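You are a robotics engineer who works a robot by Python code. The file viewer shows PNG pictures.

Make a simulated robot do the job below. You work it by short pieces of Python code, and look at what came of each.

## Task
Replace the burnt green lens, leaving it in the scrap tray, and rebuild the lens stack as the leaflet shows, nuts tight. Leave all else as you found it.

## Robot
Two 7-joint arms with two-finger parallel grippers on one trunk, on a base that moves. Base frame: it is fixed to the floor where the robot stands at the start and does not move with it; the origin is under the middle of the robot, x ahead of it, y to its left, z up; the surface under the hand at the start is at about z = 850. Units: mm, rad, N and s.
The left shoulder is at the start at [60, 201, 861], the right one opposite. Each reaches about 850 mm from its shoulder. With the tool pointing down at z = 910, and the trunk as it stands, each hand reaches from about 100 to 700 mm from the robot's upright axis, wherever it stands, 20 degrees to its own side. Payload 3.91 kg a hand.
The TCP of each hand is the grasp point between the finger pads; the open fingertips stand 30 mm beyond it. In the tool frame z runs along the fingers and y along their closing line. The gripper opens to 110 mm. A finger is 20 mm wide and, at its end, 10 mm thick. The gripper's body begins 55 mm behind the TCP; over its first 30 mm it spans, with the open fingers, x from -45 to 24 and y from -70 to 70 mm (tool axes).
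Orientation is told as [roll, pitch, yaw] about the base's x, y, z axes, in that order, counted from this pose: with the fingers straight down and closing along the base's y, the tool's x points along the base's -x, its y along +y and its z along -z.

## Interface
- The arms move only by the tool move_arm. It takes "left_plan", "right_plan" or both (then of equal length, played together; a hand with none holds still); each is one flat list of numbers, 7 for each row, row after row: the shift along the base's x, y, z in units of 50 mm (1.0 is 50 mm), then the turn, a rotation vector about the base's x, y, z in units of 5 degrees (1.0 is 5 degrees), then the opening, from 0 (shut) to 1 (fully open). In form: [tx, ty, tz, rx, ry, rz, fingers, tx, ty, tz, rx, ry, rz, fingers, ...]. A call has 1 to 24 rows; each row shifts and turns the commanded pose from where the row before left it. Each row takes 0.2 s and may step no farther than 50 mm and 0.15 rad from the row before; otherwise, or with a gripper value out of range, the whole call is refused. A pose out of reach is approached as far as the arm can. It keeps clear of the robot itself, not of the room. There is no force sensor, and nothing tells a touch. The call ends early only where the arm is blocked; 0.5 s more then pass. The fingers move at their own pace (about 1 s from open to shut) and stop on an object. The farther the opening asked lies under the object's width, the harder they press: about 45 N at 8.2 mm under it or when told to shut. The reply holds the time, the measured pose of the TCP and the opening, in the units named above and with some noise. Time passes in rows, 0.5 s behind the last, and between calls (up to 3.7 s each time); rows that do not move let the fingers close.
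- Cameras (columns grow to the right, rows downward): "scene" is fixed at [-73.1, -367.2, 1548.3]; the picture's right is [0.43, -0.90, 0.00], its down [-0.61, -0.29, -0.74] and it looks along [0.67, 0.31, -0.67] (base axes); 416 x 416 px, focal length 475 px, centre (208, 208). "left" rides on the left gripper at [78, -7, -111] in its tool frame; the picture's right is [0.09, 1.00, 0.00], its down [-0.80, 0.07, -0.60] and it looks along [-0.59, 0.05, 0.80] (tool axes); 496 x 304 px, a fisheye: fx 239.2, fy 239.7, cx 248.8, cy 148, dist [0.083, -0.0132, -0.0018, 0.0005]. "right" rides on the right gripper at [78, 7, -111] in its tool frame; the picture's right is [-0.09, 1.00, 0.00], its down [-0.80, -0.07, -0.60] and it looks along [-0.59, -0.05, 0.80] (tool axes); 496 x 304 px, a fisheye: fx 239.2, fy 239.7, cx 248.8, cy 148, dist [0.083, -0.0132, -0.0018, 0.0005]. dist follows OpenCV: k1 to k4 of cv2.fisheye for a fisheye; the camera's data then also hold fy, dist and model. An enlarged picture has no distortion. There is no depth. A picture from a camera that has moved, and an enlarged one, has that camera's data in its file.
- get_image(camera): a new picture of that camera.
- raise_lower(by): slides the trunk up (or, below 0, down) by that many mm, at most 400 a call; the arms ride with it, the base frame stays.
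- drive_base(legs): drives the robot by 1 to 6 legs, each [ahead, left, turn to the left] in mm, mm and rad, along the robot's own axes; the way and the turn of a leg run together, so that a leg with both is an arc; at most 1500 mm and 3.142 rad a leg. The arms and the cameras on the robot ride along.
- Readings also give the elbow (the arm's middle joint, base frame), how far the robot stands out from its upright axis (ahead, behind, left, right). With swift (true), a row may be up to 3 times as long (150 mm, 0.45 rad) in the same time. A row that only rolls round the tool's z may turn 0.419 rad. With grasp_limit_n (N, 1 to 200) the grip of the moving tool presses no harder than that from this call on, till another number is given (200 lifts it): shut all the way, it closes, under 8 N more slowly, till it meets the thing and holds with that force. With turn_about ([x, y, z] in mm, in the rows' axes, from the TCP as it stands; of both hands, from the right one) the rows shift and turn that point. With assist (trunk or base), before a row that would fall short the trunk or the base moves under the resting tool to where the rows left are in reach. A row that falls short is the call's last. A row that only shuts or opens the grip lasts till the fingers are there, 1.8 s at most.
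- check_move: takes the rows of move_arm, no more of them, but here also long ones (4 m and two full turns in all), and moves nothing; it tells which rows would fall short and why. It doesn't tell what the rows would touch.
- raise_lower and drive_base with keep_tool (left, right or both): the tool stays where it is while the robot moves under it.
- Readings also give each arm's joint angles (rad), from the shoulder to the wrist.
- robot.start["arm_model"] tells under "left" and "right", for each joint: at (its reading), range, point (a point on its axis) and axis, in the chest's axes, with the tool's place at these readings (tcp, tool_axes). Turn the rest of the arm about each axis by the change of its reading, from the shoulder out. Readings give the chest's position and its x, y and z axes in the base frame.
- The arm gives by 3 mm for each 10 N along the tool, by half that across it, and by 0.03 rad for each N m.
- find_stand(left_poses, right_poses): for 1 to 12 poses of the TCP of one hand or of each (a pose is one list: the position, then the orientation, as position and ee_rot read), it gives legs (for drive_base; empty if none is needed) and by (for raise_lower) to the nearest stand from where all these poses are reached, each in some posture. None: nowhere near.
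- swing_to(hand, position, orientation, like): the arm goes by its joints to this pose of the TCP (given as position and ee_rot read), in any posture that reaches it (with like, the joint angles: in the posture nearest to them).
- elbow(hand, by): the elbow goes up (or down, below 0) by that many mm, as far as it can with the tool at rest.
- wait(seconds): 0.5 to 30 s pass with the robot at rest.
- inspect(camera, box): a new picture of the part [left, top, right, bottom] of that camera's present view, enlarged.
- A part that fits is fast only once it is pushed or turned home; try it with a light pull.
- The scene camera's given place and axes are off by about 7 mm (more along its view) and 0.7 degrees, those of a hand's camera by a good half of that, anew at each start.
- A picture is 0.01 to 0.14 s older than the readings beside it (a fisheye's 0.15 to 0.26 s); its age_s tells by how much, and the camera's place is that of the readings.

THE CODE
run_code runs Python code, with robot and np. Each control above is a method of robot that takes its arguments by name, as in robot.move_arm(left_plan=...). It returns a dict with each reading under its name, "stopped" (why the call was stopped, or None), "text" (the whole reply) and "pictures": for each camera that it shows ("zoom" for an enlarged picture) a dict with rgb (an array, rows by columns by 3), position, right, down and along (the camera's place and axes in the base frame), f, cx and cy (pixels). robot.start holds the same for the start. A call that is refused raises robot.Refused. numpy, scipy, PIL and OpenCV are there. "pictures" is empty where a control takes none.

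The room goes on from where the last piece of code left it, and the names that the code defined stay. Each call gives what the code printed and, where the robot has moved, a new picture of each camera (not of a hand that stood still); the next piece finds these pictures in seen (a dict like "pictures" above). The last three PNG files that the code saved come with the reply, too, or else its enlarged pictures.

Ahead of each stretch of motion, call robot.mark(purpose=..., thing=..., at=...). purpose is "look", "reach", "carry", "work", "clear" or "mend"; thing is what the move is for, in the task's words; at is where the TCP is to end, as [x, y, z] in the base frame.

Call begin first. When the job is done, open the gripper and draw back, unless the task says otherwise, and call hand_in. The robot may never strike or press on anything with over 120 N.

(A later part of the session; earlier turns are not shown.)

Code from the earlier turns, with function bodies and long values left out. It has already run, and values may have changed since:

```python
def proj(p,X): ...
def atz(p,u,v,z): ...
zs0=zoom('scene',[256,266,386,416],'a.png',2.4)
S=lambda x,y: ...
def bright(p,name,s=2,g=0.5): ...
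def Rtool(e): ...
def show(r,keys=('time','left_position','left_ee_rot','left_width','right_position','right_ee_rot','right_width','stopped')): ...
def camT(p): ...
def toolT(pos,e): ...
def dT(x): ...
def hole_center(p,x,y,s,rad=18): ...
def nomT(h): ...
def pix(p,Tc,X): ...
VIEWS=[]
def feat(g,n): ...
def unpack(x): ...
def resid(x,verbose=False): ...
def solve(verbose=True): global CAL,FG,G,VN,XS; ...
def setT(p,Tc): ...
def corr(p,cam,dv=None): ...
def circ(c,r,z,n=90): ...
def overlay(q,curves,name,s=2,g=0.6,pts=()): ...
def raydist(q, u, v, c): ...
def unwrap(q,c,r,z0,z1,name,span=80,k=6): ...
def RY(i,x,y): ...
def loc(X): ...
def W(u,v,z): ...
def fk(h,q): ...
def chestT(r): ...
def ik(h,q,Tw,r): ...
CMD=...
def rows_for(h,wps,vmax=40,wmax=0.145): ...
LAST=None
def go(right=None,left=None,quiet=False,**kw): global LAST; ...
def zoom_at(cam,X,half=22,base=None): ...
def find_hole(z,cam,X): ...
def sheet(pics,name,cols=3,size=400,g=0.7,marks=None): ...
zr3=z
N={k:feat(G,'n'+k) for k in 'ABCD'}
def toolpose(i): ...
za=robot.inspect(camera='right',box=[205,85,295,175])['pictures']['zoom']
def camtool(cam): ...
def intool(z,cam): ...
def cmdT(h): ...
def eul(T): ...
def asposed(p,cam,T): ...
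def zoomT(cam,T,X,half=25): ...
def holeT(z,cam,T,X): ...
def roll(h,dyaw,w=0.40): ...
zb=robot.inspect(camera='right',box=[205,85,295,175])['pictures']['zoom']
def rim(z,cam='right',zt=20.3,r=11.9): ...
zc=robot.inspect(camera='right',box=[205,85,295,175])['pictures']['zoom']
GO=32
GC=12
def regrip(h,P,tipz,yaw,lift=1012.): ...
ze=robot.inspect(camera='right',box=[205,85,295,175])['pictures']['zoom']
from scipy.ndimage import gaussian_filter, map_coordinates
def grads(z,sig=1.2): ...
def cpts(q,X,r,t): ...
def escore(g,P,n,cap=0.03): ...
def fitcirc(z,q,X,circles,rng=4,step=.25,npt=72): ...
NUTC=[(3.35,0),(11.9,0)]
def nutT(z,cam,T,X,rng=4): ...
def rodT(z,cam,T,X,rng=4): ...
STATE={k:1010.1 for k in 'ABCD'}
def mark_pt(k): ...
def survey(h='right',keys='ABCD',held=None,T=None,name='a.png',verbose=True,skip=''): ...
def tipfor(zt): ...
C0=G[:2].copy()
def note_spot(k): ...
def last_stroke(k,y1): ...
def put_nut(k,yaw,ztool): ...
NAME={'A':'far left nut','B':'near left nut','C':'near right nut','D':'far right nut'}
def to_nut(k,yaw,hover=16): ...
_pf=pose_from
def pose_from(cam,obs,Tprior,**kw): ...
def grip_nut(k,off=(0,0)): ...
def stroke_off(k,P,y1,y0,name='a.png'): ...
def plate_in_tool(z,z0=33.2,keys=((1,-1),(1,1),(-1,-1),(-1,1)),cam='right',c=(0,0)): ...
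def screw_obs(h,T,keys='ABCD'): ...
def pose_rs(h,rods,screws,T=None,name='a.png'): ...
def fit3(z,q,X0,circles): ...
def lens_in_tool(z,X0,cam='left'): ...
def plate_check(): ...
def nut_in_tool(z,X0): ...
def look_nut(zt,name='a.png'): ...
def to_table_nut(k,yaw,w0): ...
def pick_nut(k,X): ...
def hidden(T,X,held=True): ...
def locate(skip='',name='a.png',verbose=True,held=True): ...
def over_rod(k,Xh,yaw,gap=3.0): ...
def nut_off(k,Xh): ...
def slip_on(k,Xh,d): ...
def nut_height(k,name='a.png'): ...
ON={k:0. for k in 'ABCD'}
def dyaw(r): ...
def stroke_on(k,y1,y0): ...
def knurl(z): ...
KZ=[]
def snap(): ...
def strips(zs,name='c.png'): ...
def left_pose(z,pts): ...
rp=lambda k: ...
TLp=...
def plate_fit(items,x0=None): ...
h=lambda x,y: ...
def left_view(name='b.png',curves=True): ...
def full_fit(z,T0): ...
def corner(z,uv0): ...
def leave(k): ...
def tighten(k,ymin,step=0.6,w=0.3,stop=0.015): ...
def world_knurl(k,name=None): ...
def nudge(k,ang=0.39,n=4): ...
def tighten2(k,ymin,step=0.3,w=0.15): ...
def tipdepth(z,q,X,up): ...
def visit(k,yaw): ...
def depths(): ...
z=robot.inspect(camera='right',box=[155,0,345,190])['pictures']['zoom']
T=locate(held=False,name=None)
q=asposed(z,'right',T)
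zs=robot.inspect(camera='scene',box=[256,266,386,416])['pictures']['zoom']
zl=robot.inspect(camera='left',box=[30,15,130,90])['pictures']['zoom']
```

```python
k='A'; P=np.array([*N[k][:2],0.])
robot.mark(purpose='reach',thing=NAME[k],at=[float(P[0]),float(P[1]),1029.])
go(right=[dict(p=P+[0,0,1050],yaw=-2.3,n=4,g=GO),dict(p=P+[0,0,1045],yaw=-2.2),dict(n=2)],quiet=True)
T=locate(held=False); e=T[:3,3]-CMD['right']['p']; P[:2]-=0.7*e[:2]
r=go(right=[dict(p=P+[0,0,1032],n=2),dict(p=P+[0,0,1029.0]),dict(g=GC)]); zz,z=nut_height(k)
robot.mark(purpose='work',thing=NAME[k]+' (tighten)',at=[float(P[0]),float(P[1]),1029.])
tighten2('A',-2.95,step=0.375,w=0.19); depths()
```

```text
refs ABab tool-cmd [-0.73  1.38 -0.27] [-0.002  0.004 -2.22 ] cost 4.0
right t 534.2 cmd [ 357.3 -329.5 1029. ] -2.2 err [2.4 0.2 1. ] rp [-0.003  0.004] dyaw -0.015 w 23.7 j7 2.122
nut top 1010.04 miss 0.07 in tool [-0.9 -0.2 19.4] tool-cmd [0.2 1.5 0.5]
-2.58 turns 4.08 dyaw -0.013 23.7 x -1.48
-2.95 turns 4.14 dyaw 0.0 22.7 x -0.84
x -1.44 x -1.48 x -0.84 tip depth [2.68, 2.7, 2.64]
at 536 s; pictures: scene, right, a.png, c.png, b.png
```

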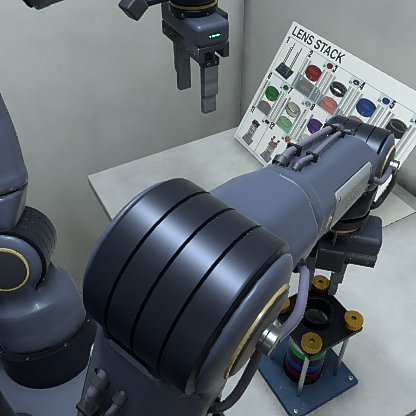

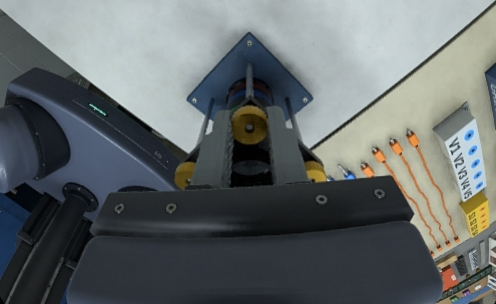

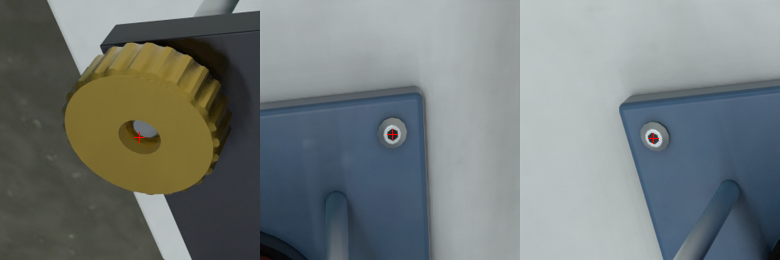

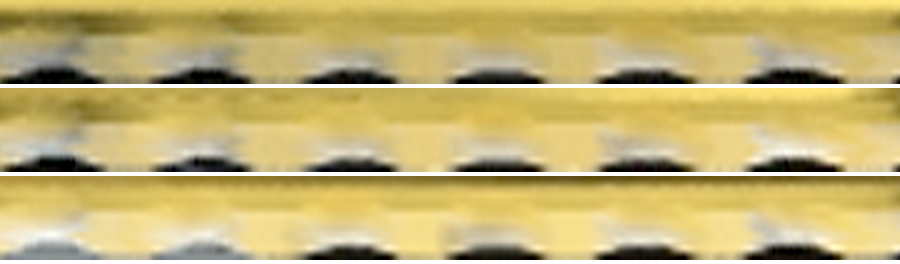

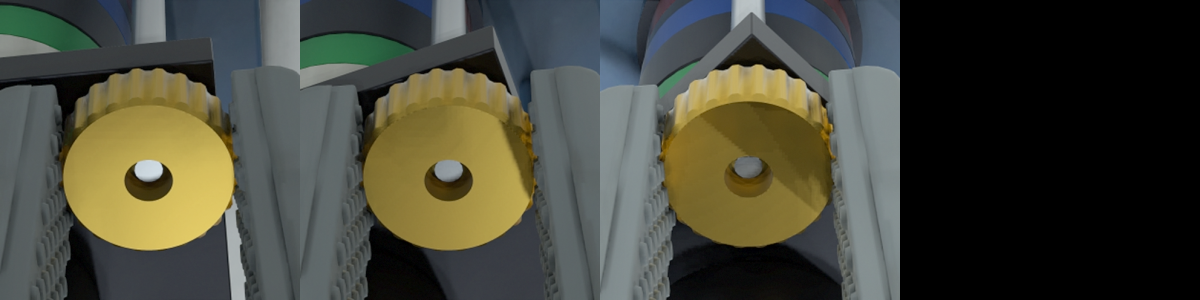

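```python
visit('D',-1.0)
tighten2('D',-2.2,step=0.4,w=0.2); depths()
```

```text
refs ACD tool-cmd [-1.66  2.17  1.19] [-0.004  0.002 -1.014] cost 1.0
D t 540.7 w 23.0 baseline dyaw -0.014 nut top 1009.88 miss 0.0 in tool [-0.6 -0.1 21.1] tool-cmd [-1.3  2.1  2. ]
-1.4 turns 4.16 dyaw -0.012 23.0 x -0.16
-1.8 turns 4.23 dyaw -0.013 23.0 x -0.16
-2.2 turns 4.29 dyaw -0.012 23.0 x -0.16
x -0.16 x -0.16 x -0.16 x -0.16 tip depth [2.6, 2.54, 2.48, 2.42]
at 543 s; pictures: scene, right, a.png, c.png, b.png
```

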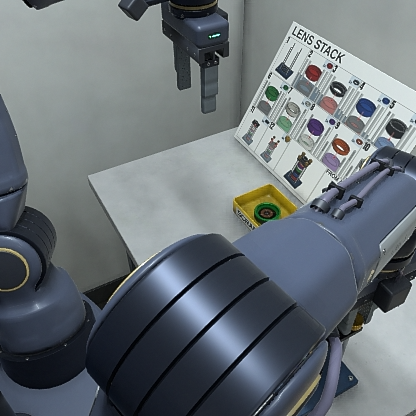

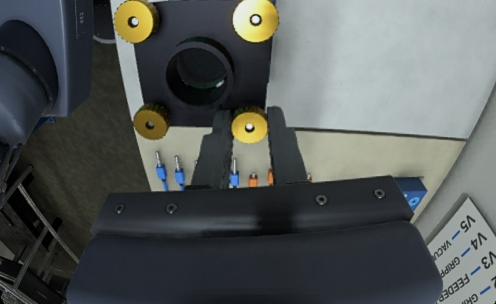

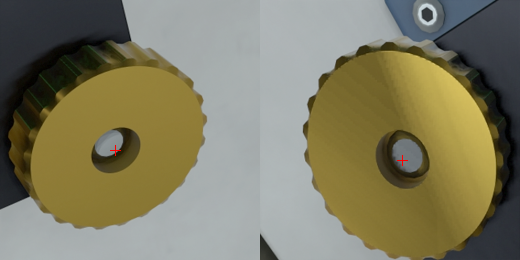

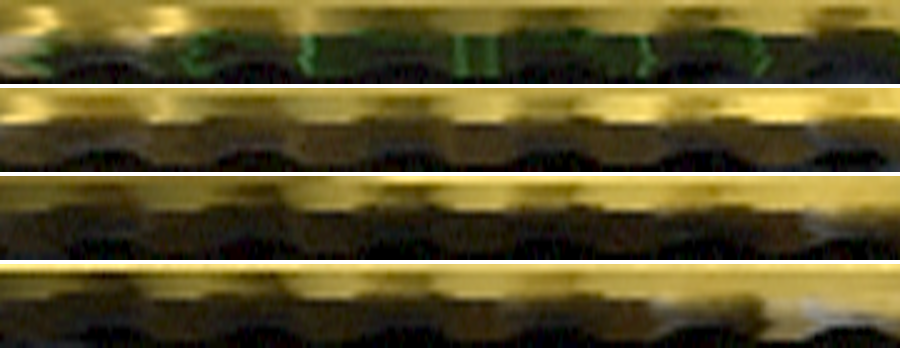

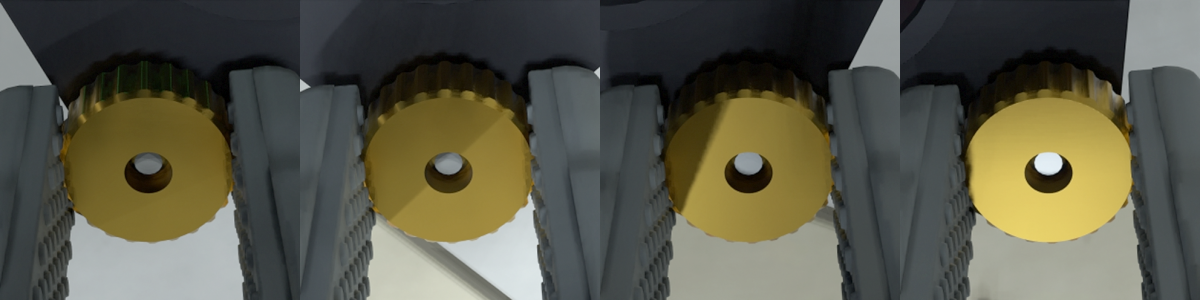

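```python
zs_a=robot.inspect(camera='left',box=[30,15,130,90])['pictures']['zoom']
r=go(right=regrip('right',N['D']+[0.6,-1.0,0],999.0,-0.65)); zz,z=nut_height('D')
def tighten3(k,ymin,step=0.39):
    KZ.clear(); z=snap(); d0=tipdepth(z,intool(z,'right'),np.array([0,0,20.5]),-1)[0]; b=dyaw(LAST); x0=knurl(z)[0][0]; print('start depth',d0,'baseline',round(b,3))
    while CMD['right']['yaw']>ymin+0.05:
        dlt=min(step,CMD['right']['yaw']-ymin)
        r=go(right=[dict(yaw=CMD['right']['yaw']-dlt,n=2),dict(n=1)],quiet=True); ON[k]+=dlt; z=snap(); c,a=knurl(z); dd=tipdepth(z,intool(z,'right'),np.array([0,0,20.5]),-1)[0]
        print(round(CMD['right']['yaw'],2),'turns',round(ON[k]/2/np.pi,2),'dyaw',round(dyaw(r),3),r['right_width'],'x',c[0].round(2),'depth',dd)
        if abs(c[0]-x0)>0.5 or dyaw(r)-b>0.011: break
    strips(KZ); sheet(KZ,'b.png',4,300)
tighten3('D',-2.21)
```

```text
right t 546.4 cmd [ 317.3 -384.4 1029. ] -0.65 err [-0.7  1.6  2.5] rp [-0.003  0.006] dyaw -0.018 w 23.5 j7 0.496
nut top 1009.86 miss 0.0 in tool [-1.4 -0.1 21. ] tool-cmd [-1.5  1.9  1.8]
start depth 2.4 baseline -0.018
-1.04 turns 4.35 dyaw -0.007 22.8 x -1.1 depth 2.42
-1.43 turns 4.41 dyaw -0.008 22.8 x -1.18 depth 2.36
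-1.82 turns 4.48 dyaw -0.005 23.6 x 0.35 depth 2.3
x -0.96 x -1.1 x -1.18 x 0.35
at 549 s; pictures: scene, right, a.png, c.png, b.png
```

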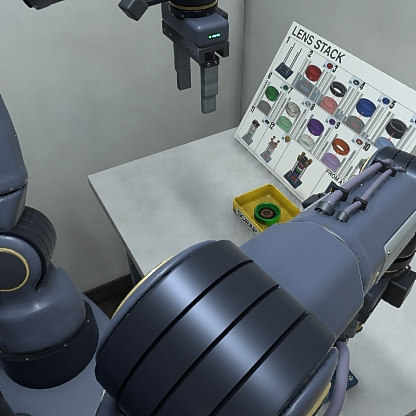

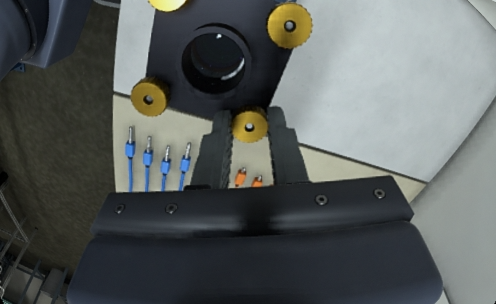

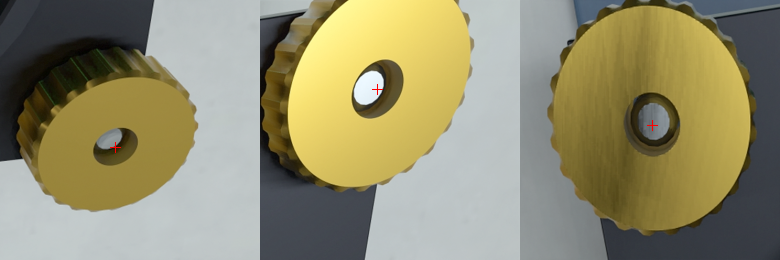

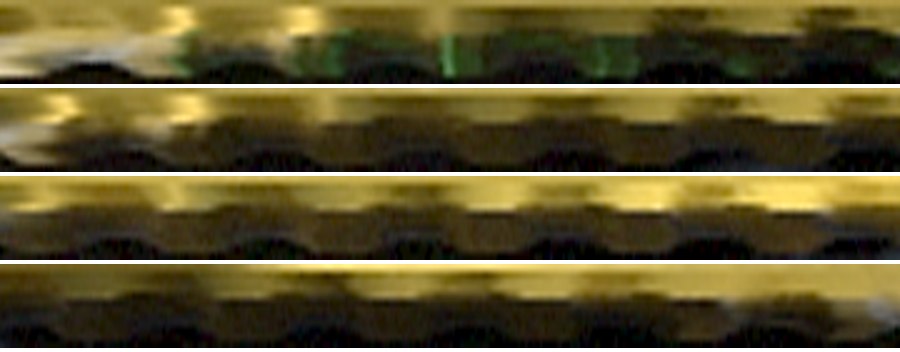

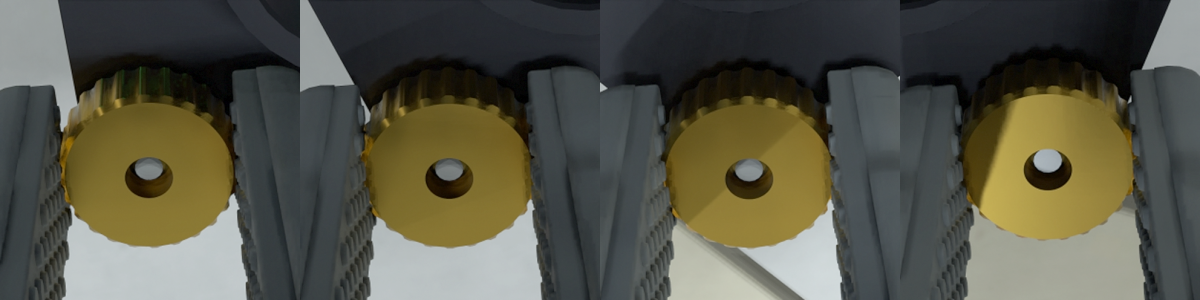

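```python
tighten3('D',-2.21)
STATE['D']=1009.7
visit('B',-1.0)
tighten3('B',-2.21)
```

```text
start depth 2.3 baseline -0.005
-2.21 turns 4.54 dyaw -0.009 23.1 x -0.78 depth 2.34
x 0.35 x -0.78 refs BCbc tool-cmd [-2.35  3.22  2.25] [-0.001 -0.001 -1.013] cost 2.5
B t 554.7 w 23.4 baseline dyaw -0.013 nut top 1009.88 miss 0.15 in tool [-0.8 -0.2 20.4] tool-cmd [-1.8  3.1  1.3]
start depth 2.68 baseline -0.013
-1.39 turns 4.09 dyaw -0.016 23.0 x 0.06 depth 2.68
x -0.71 x 0.06
at 556 s; pictures: scene, right, a.png, c.png, b.png
```

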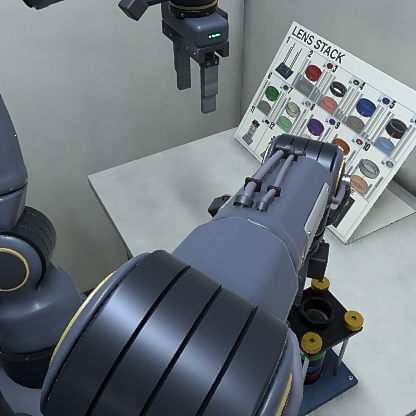

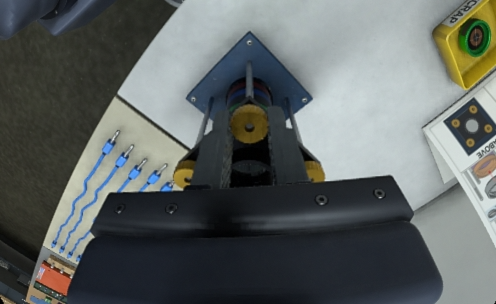

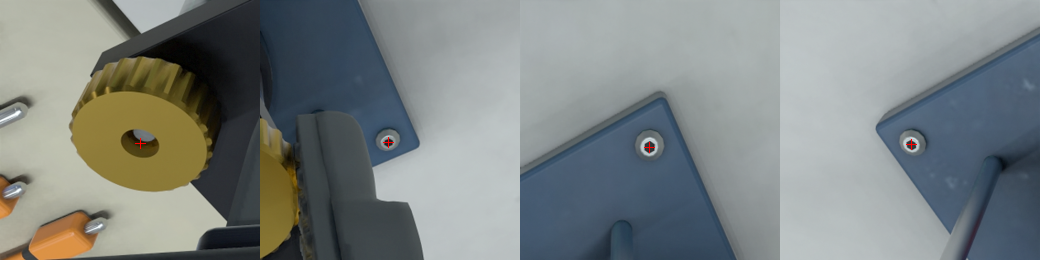

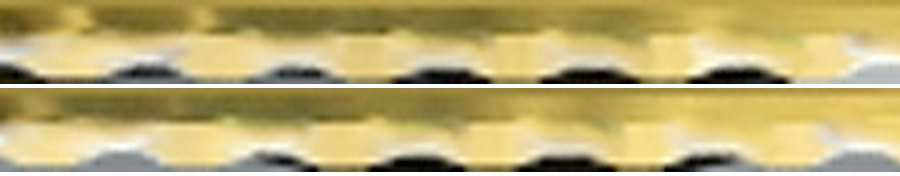

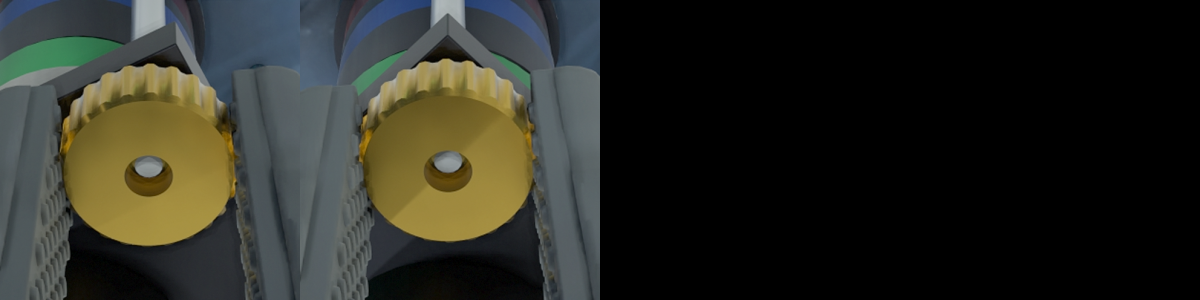

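```python
tighten3('B',-1.78)
visit('C',-2.2)
tighten3('C',-2.98)
```

```text
start depth 2.68 baseline -0.016
-1.78 turns 4.15 dyaw -0.012 23.6 x -0.2 depth 2.7
x 0.06 x -0.2 refs ABCD tool-cmd [-1.31  2.78  2.44] [-0.001  0.005 -2.21 ] cost 1.6
C t 560.7 w 23.3 baseline dyaw -0.011 nut top 1009.89 miss 0.01 in tool [-0.5 -0.1 21.4] tool-cmd [-0.6  2.2  2.3]
start depth 2.62 baseline -0.011
-2.59 turns 4.13 dyaw -0.004 24.0 x 0.63 depth 2.64
-2.98 turns 4.19 dyaw -0.007 22.9 x -0.64 depth 2.74
x 0.16 x 0.63 x -0.64
at 563 s; pictures: scene, right, a.png, c.png, b.png
```

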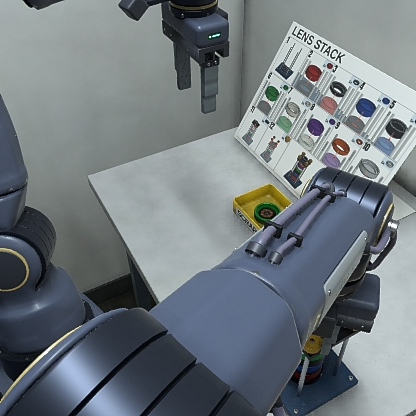

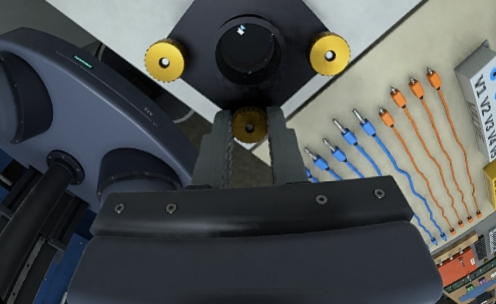

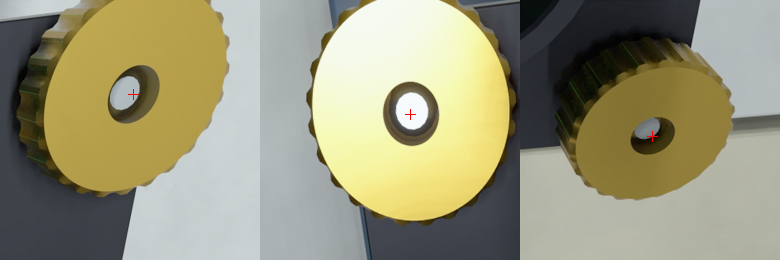

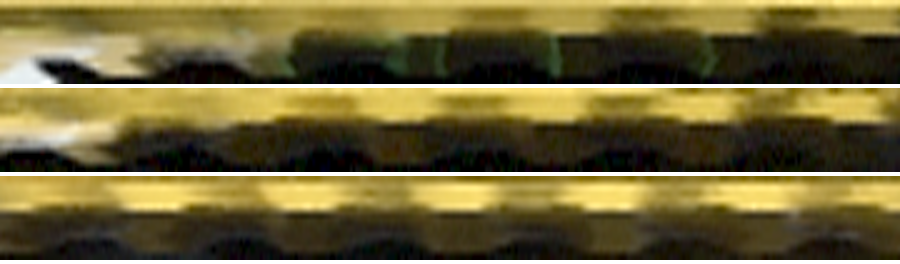

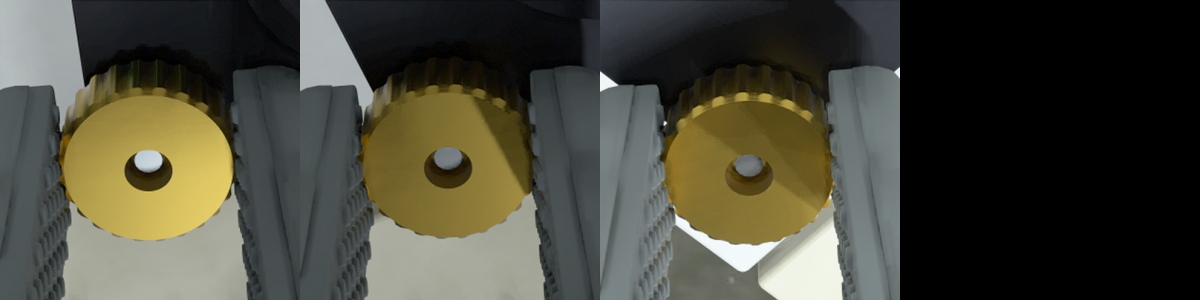

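```python
visit('A',-2.2)
KZ.clear(); snap()
for i in range(2):
    r=go(right=[dict(yaw=CMD['right']['yaw']-0.39,n=2),dict(n=2)],quiet=True); snap(); print(round(CMD['right']['yaw'],2),round(dyaw(r),3),r['right_width'])
strips(KZ); sheet(KZ,'b.png',3,400); depths()
```

```text
refs ABab tool-cmd [-0.64  2.2   0.88] [ 0.002  0.001 -2.214] cost 1.1
A t 567.2 w 22.6 baseline dyaw -0.016 nut top 1009.91 miss 0.14 in tool [-1.1 -0.3 20.6] tool-cmd [0.4 2.2 1.5]
-2.59 -0.007 23.8
-2.98 -0.001 22.8
x -0.91 x -0.68 x -0.13 tip depth [2.62, 2.64, 2.66]
at 569 s; pictures: scene, right, a.png, c.png, b.png
```

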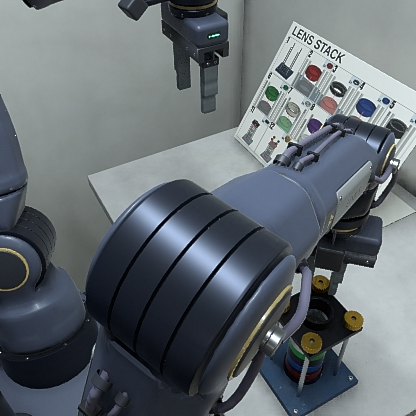

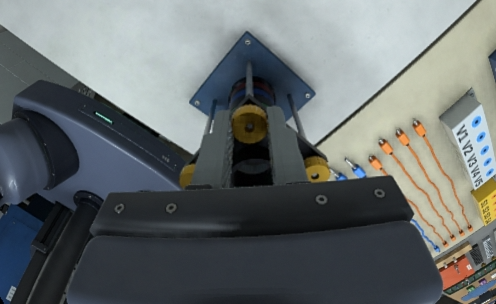

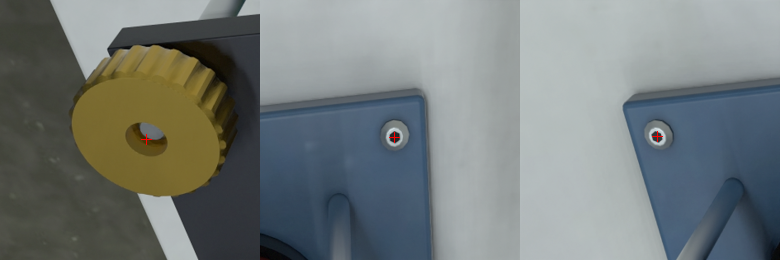

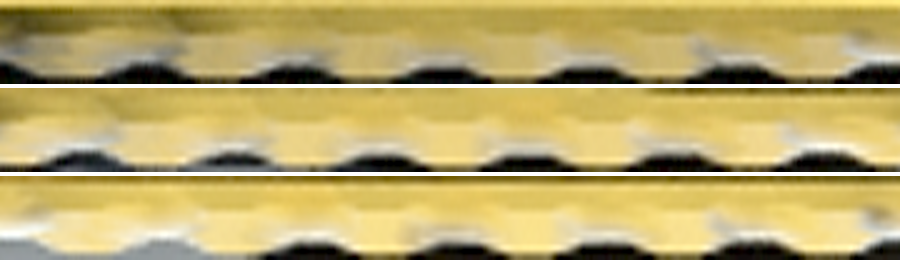

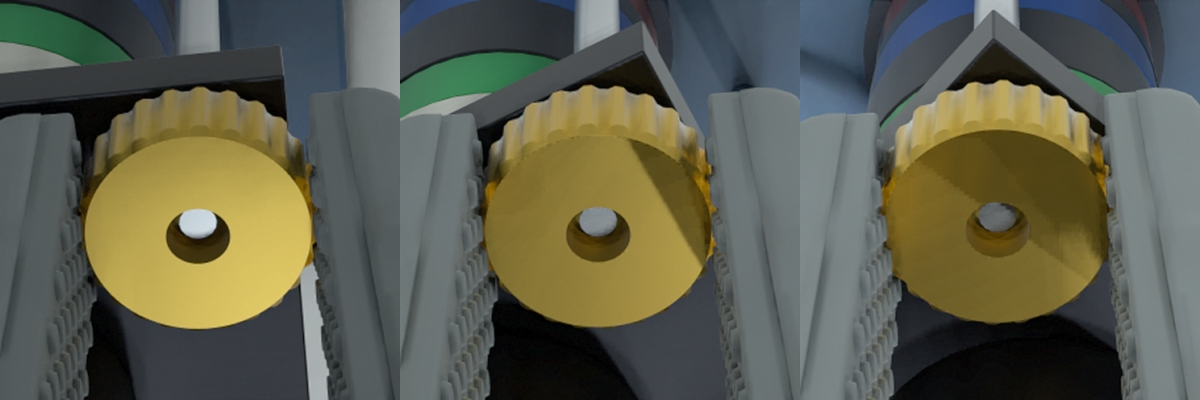

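```python
E=W(-20,-170,1150)
robot.mark(purpose='clear',thing='lens stack',at=[float(x) for x in E])
r=go(right=[dict(g=33),dict(dz=24,v=12),dict(p=W(28,15,1095),yaw=-2.6,g=110),dict(p=E,yaw=-1.5,v=28),dict(n=2)],left=[dict(g=67.9,n=4),dict(g=110)])
zs=robot.inspect(camera='scene',box=[256,266,386,416])['pictures']['zoom']; sheet([zs0,zs],'a.png',2,700)
zl=robot.inspect(camera='left',box=[20,10,130,100])['pictures']['zoom']; bright(zl,'b.png',2,.7)
zt=robot.inspect(camera='scene',box=[190,130,320,260])['pictures']['zoom']; bright(zt,'c.png',2,.9)
```

```text
right t 573.4 cmd [ 192.8 -461.4 1150. ] -1.5 err [ 1.  -2.1  3.1] rp [ 0.004 -0.003] dyaw -0.015 w 109.9 j7 1.005
left t 573.4 cmd [ 484.1  -79.7 1200. ] -0.631 err [-0.1  0.8  3. ] rp [0.002 0.008] dyaw 0.004 w 110.0 j7 0.346
at 573 s; pictures: scene, right, left, a.png, b.png, c.png
```

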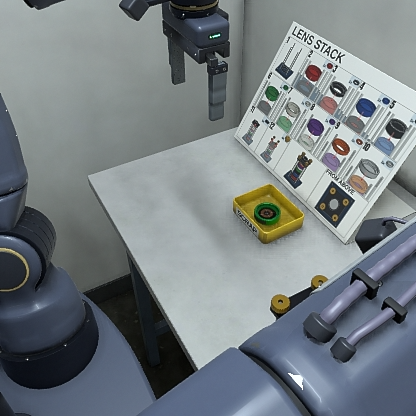

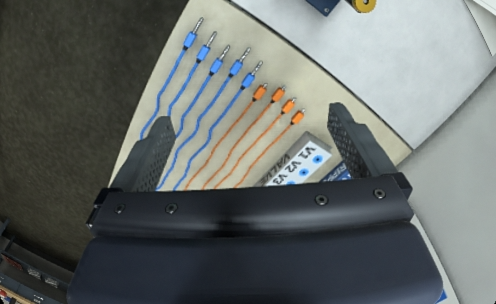

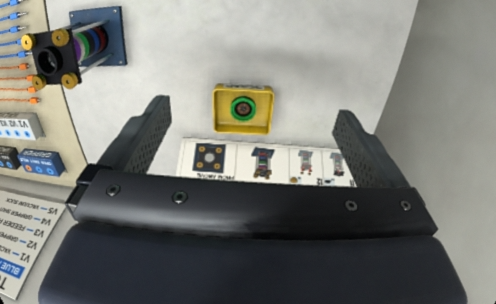

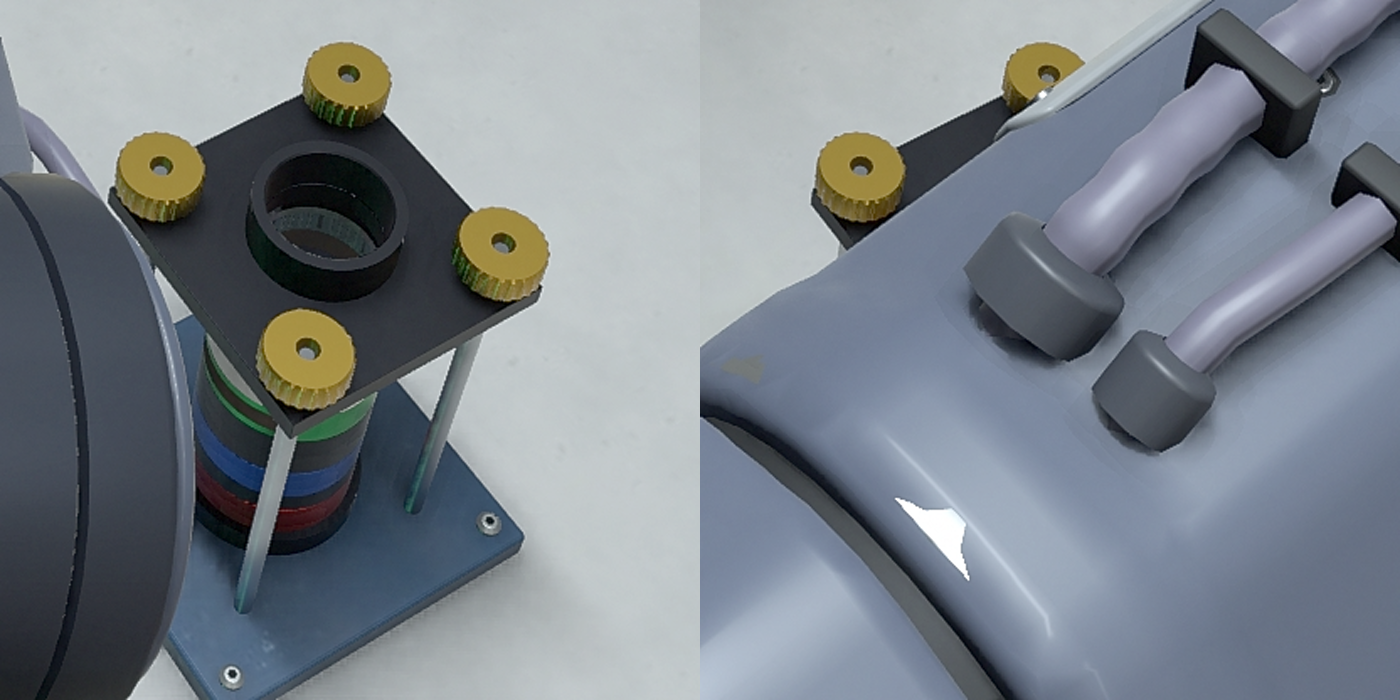

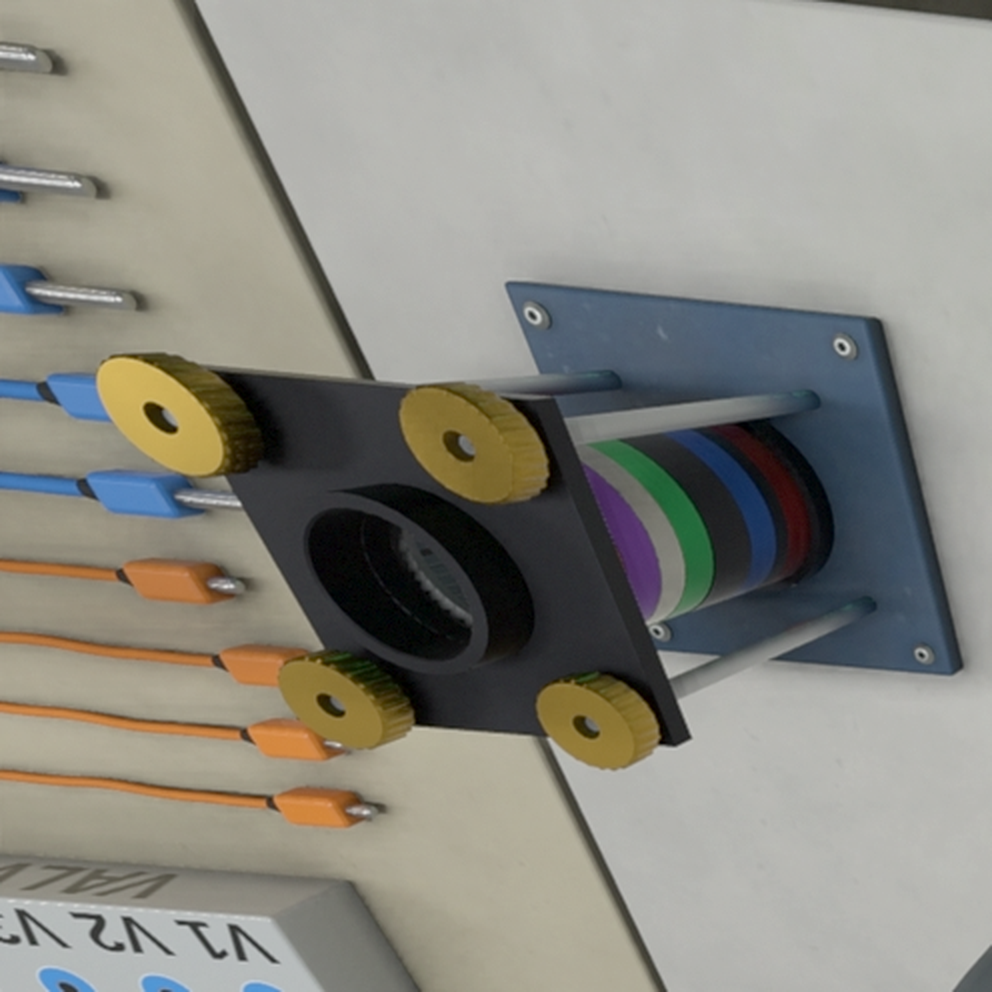

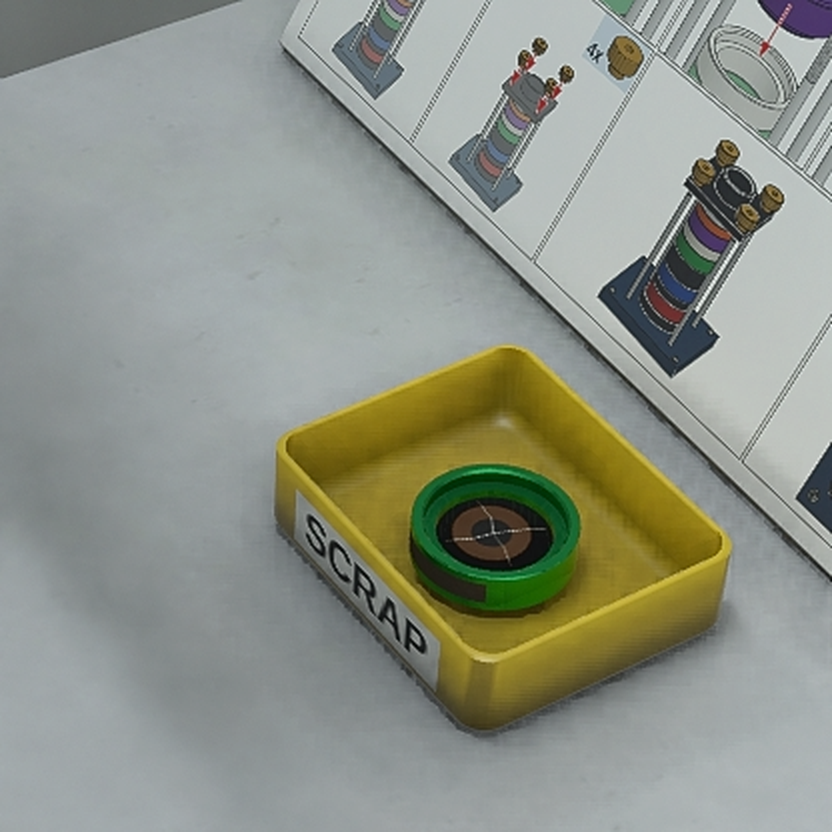

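```python
T0=TLp; obs=[]
for k in 'ABC':
    X=feat(G,'s'+k); obs.append((zl,X,fitcirc(zl,asposed(zl,'left',T0),X,[(1.5,0),(2.6,0)],rng=5,step=.15)[0]))
for k in 'ABCD':
    X=mark_pt(k); obs.append((zl,X,fitcirc(zl,asposed(zl,'left',T0),X,NUTC,rng=5)[0]))
T,c=_pf('left',obs,T0,sig=(3,3,3,.006,.006,.006)); q=asposed(zl,'left',T); print(c)
for (z,X,uv),k in zip(obs[3:],'ABCD'): print(k,np.round(raydist(q,*uv,N[k]),2))
sq=np.array([W(a,b,994.3) for a,b in [(-44,t) for t in np.linspace(-44,44,30)]+[(t,44) for t in np.linspace(-44,44,30)]+[(44,t) for t in np.linspace(-44,44,30)]+[(t,-44) for t in np.linspace(-44,44,30)]])
overlay(q,[sq,circ(C0,18,1009.3)],'a.png',g=.55)
```

```text
2.842604750354082
A [   0.1  1010.01]
B [   0.03 1010.03]
C [   0.06 1010.11]
D [   0.11 1009.72]
at 573 s; pictures: a.png
```

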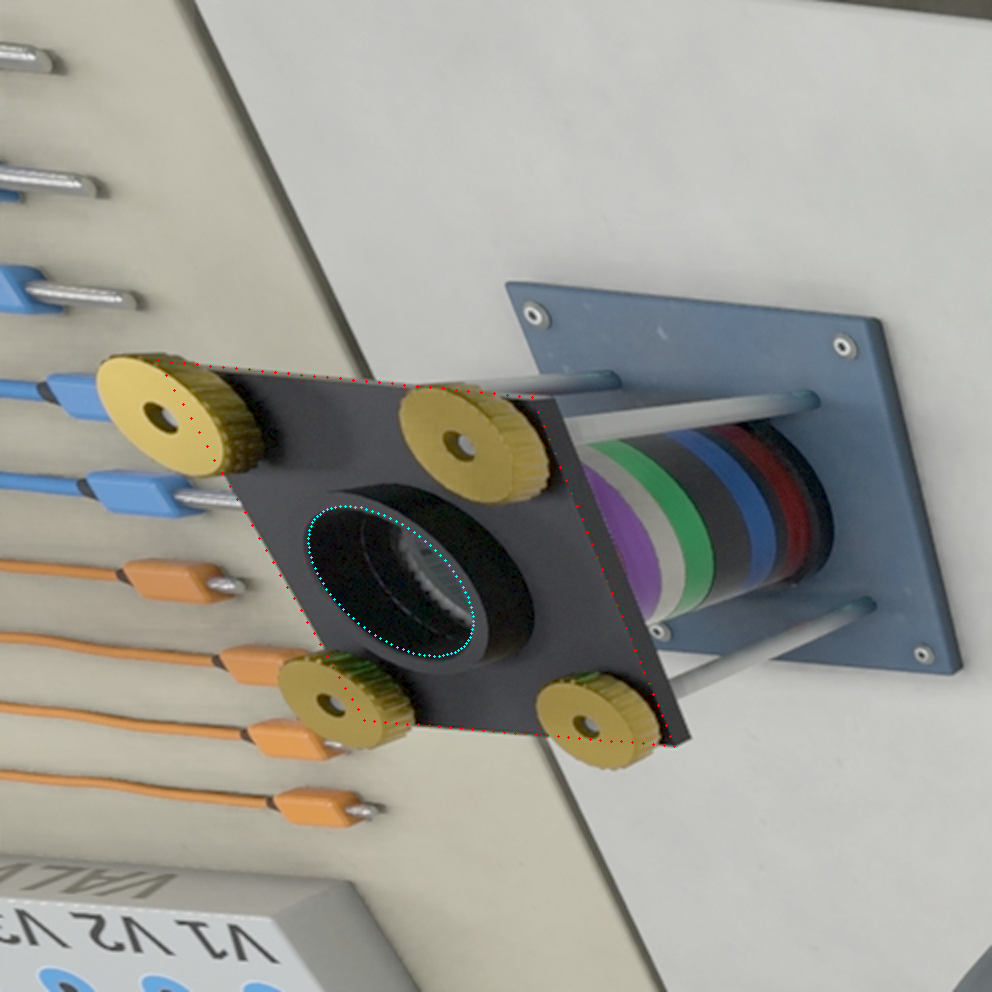

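Request:
hand_in()

```text
Handed in.
```

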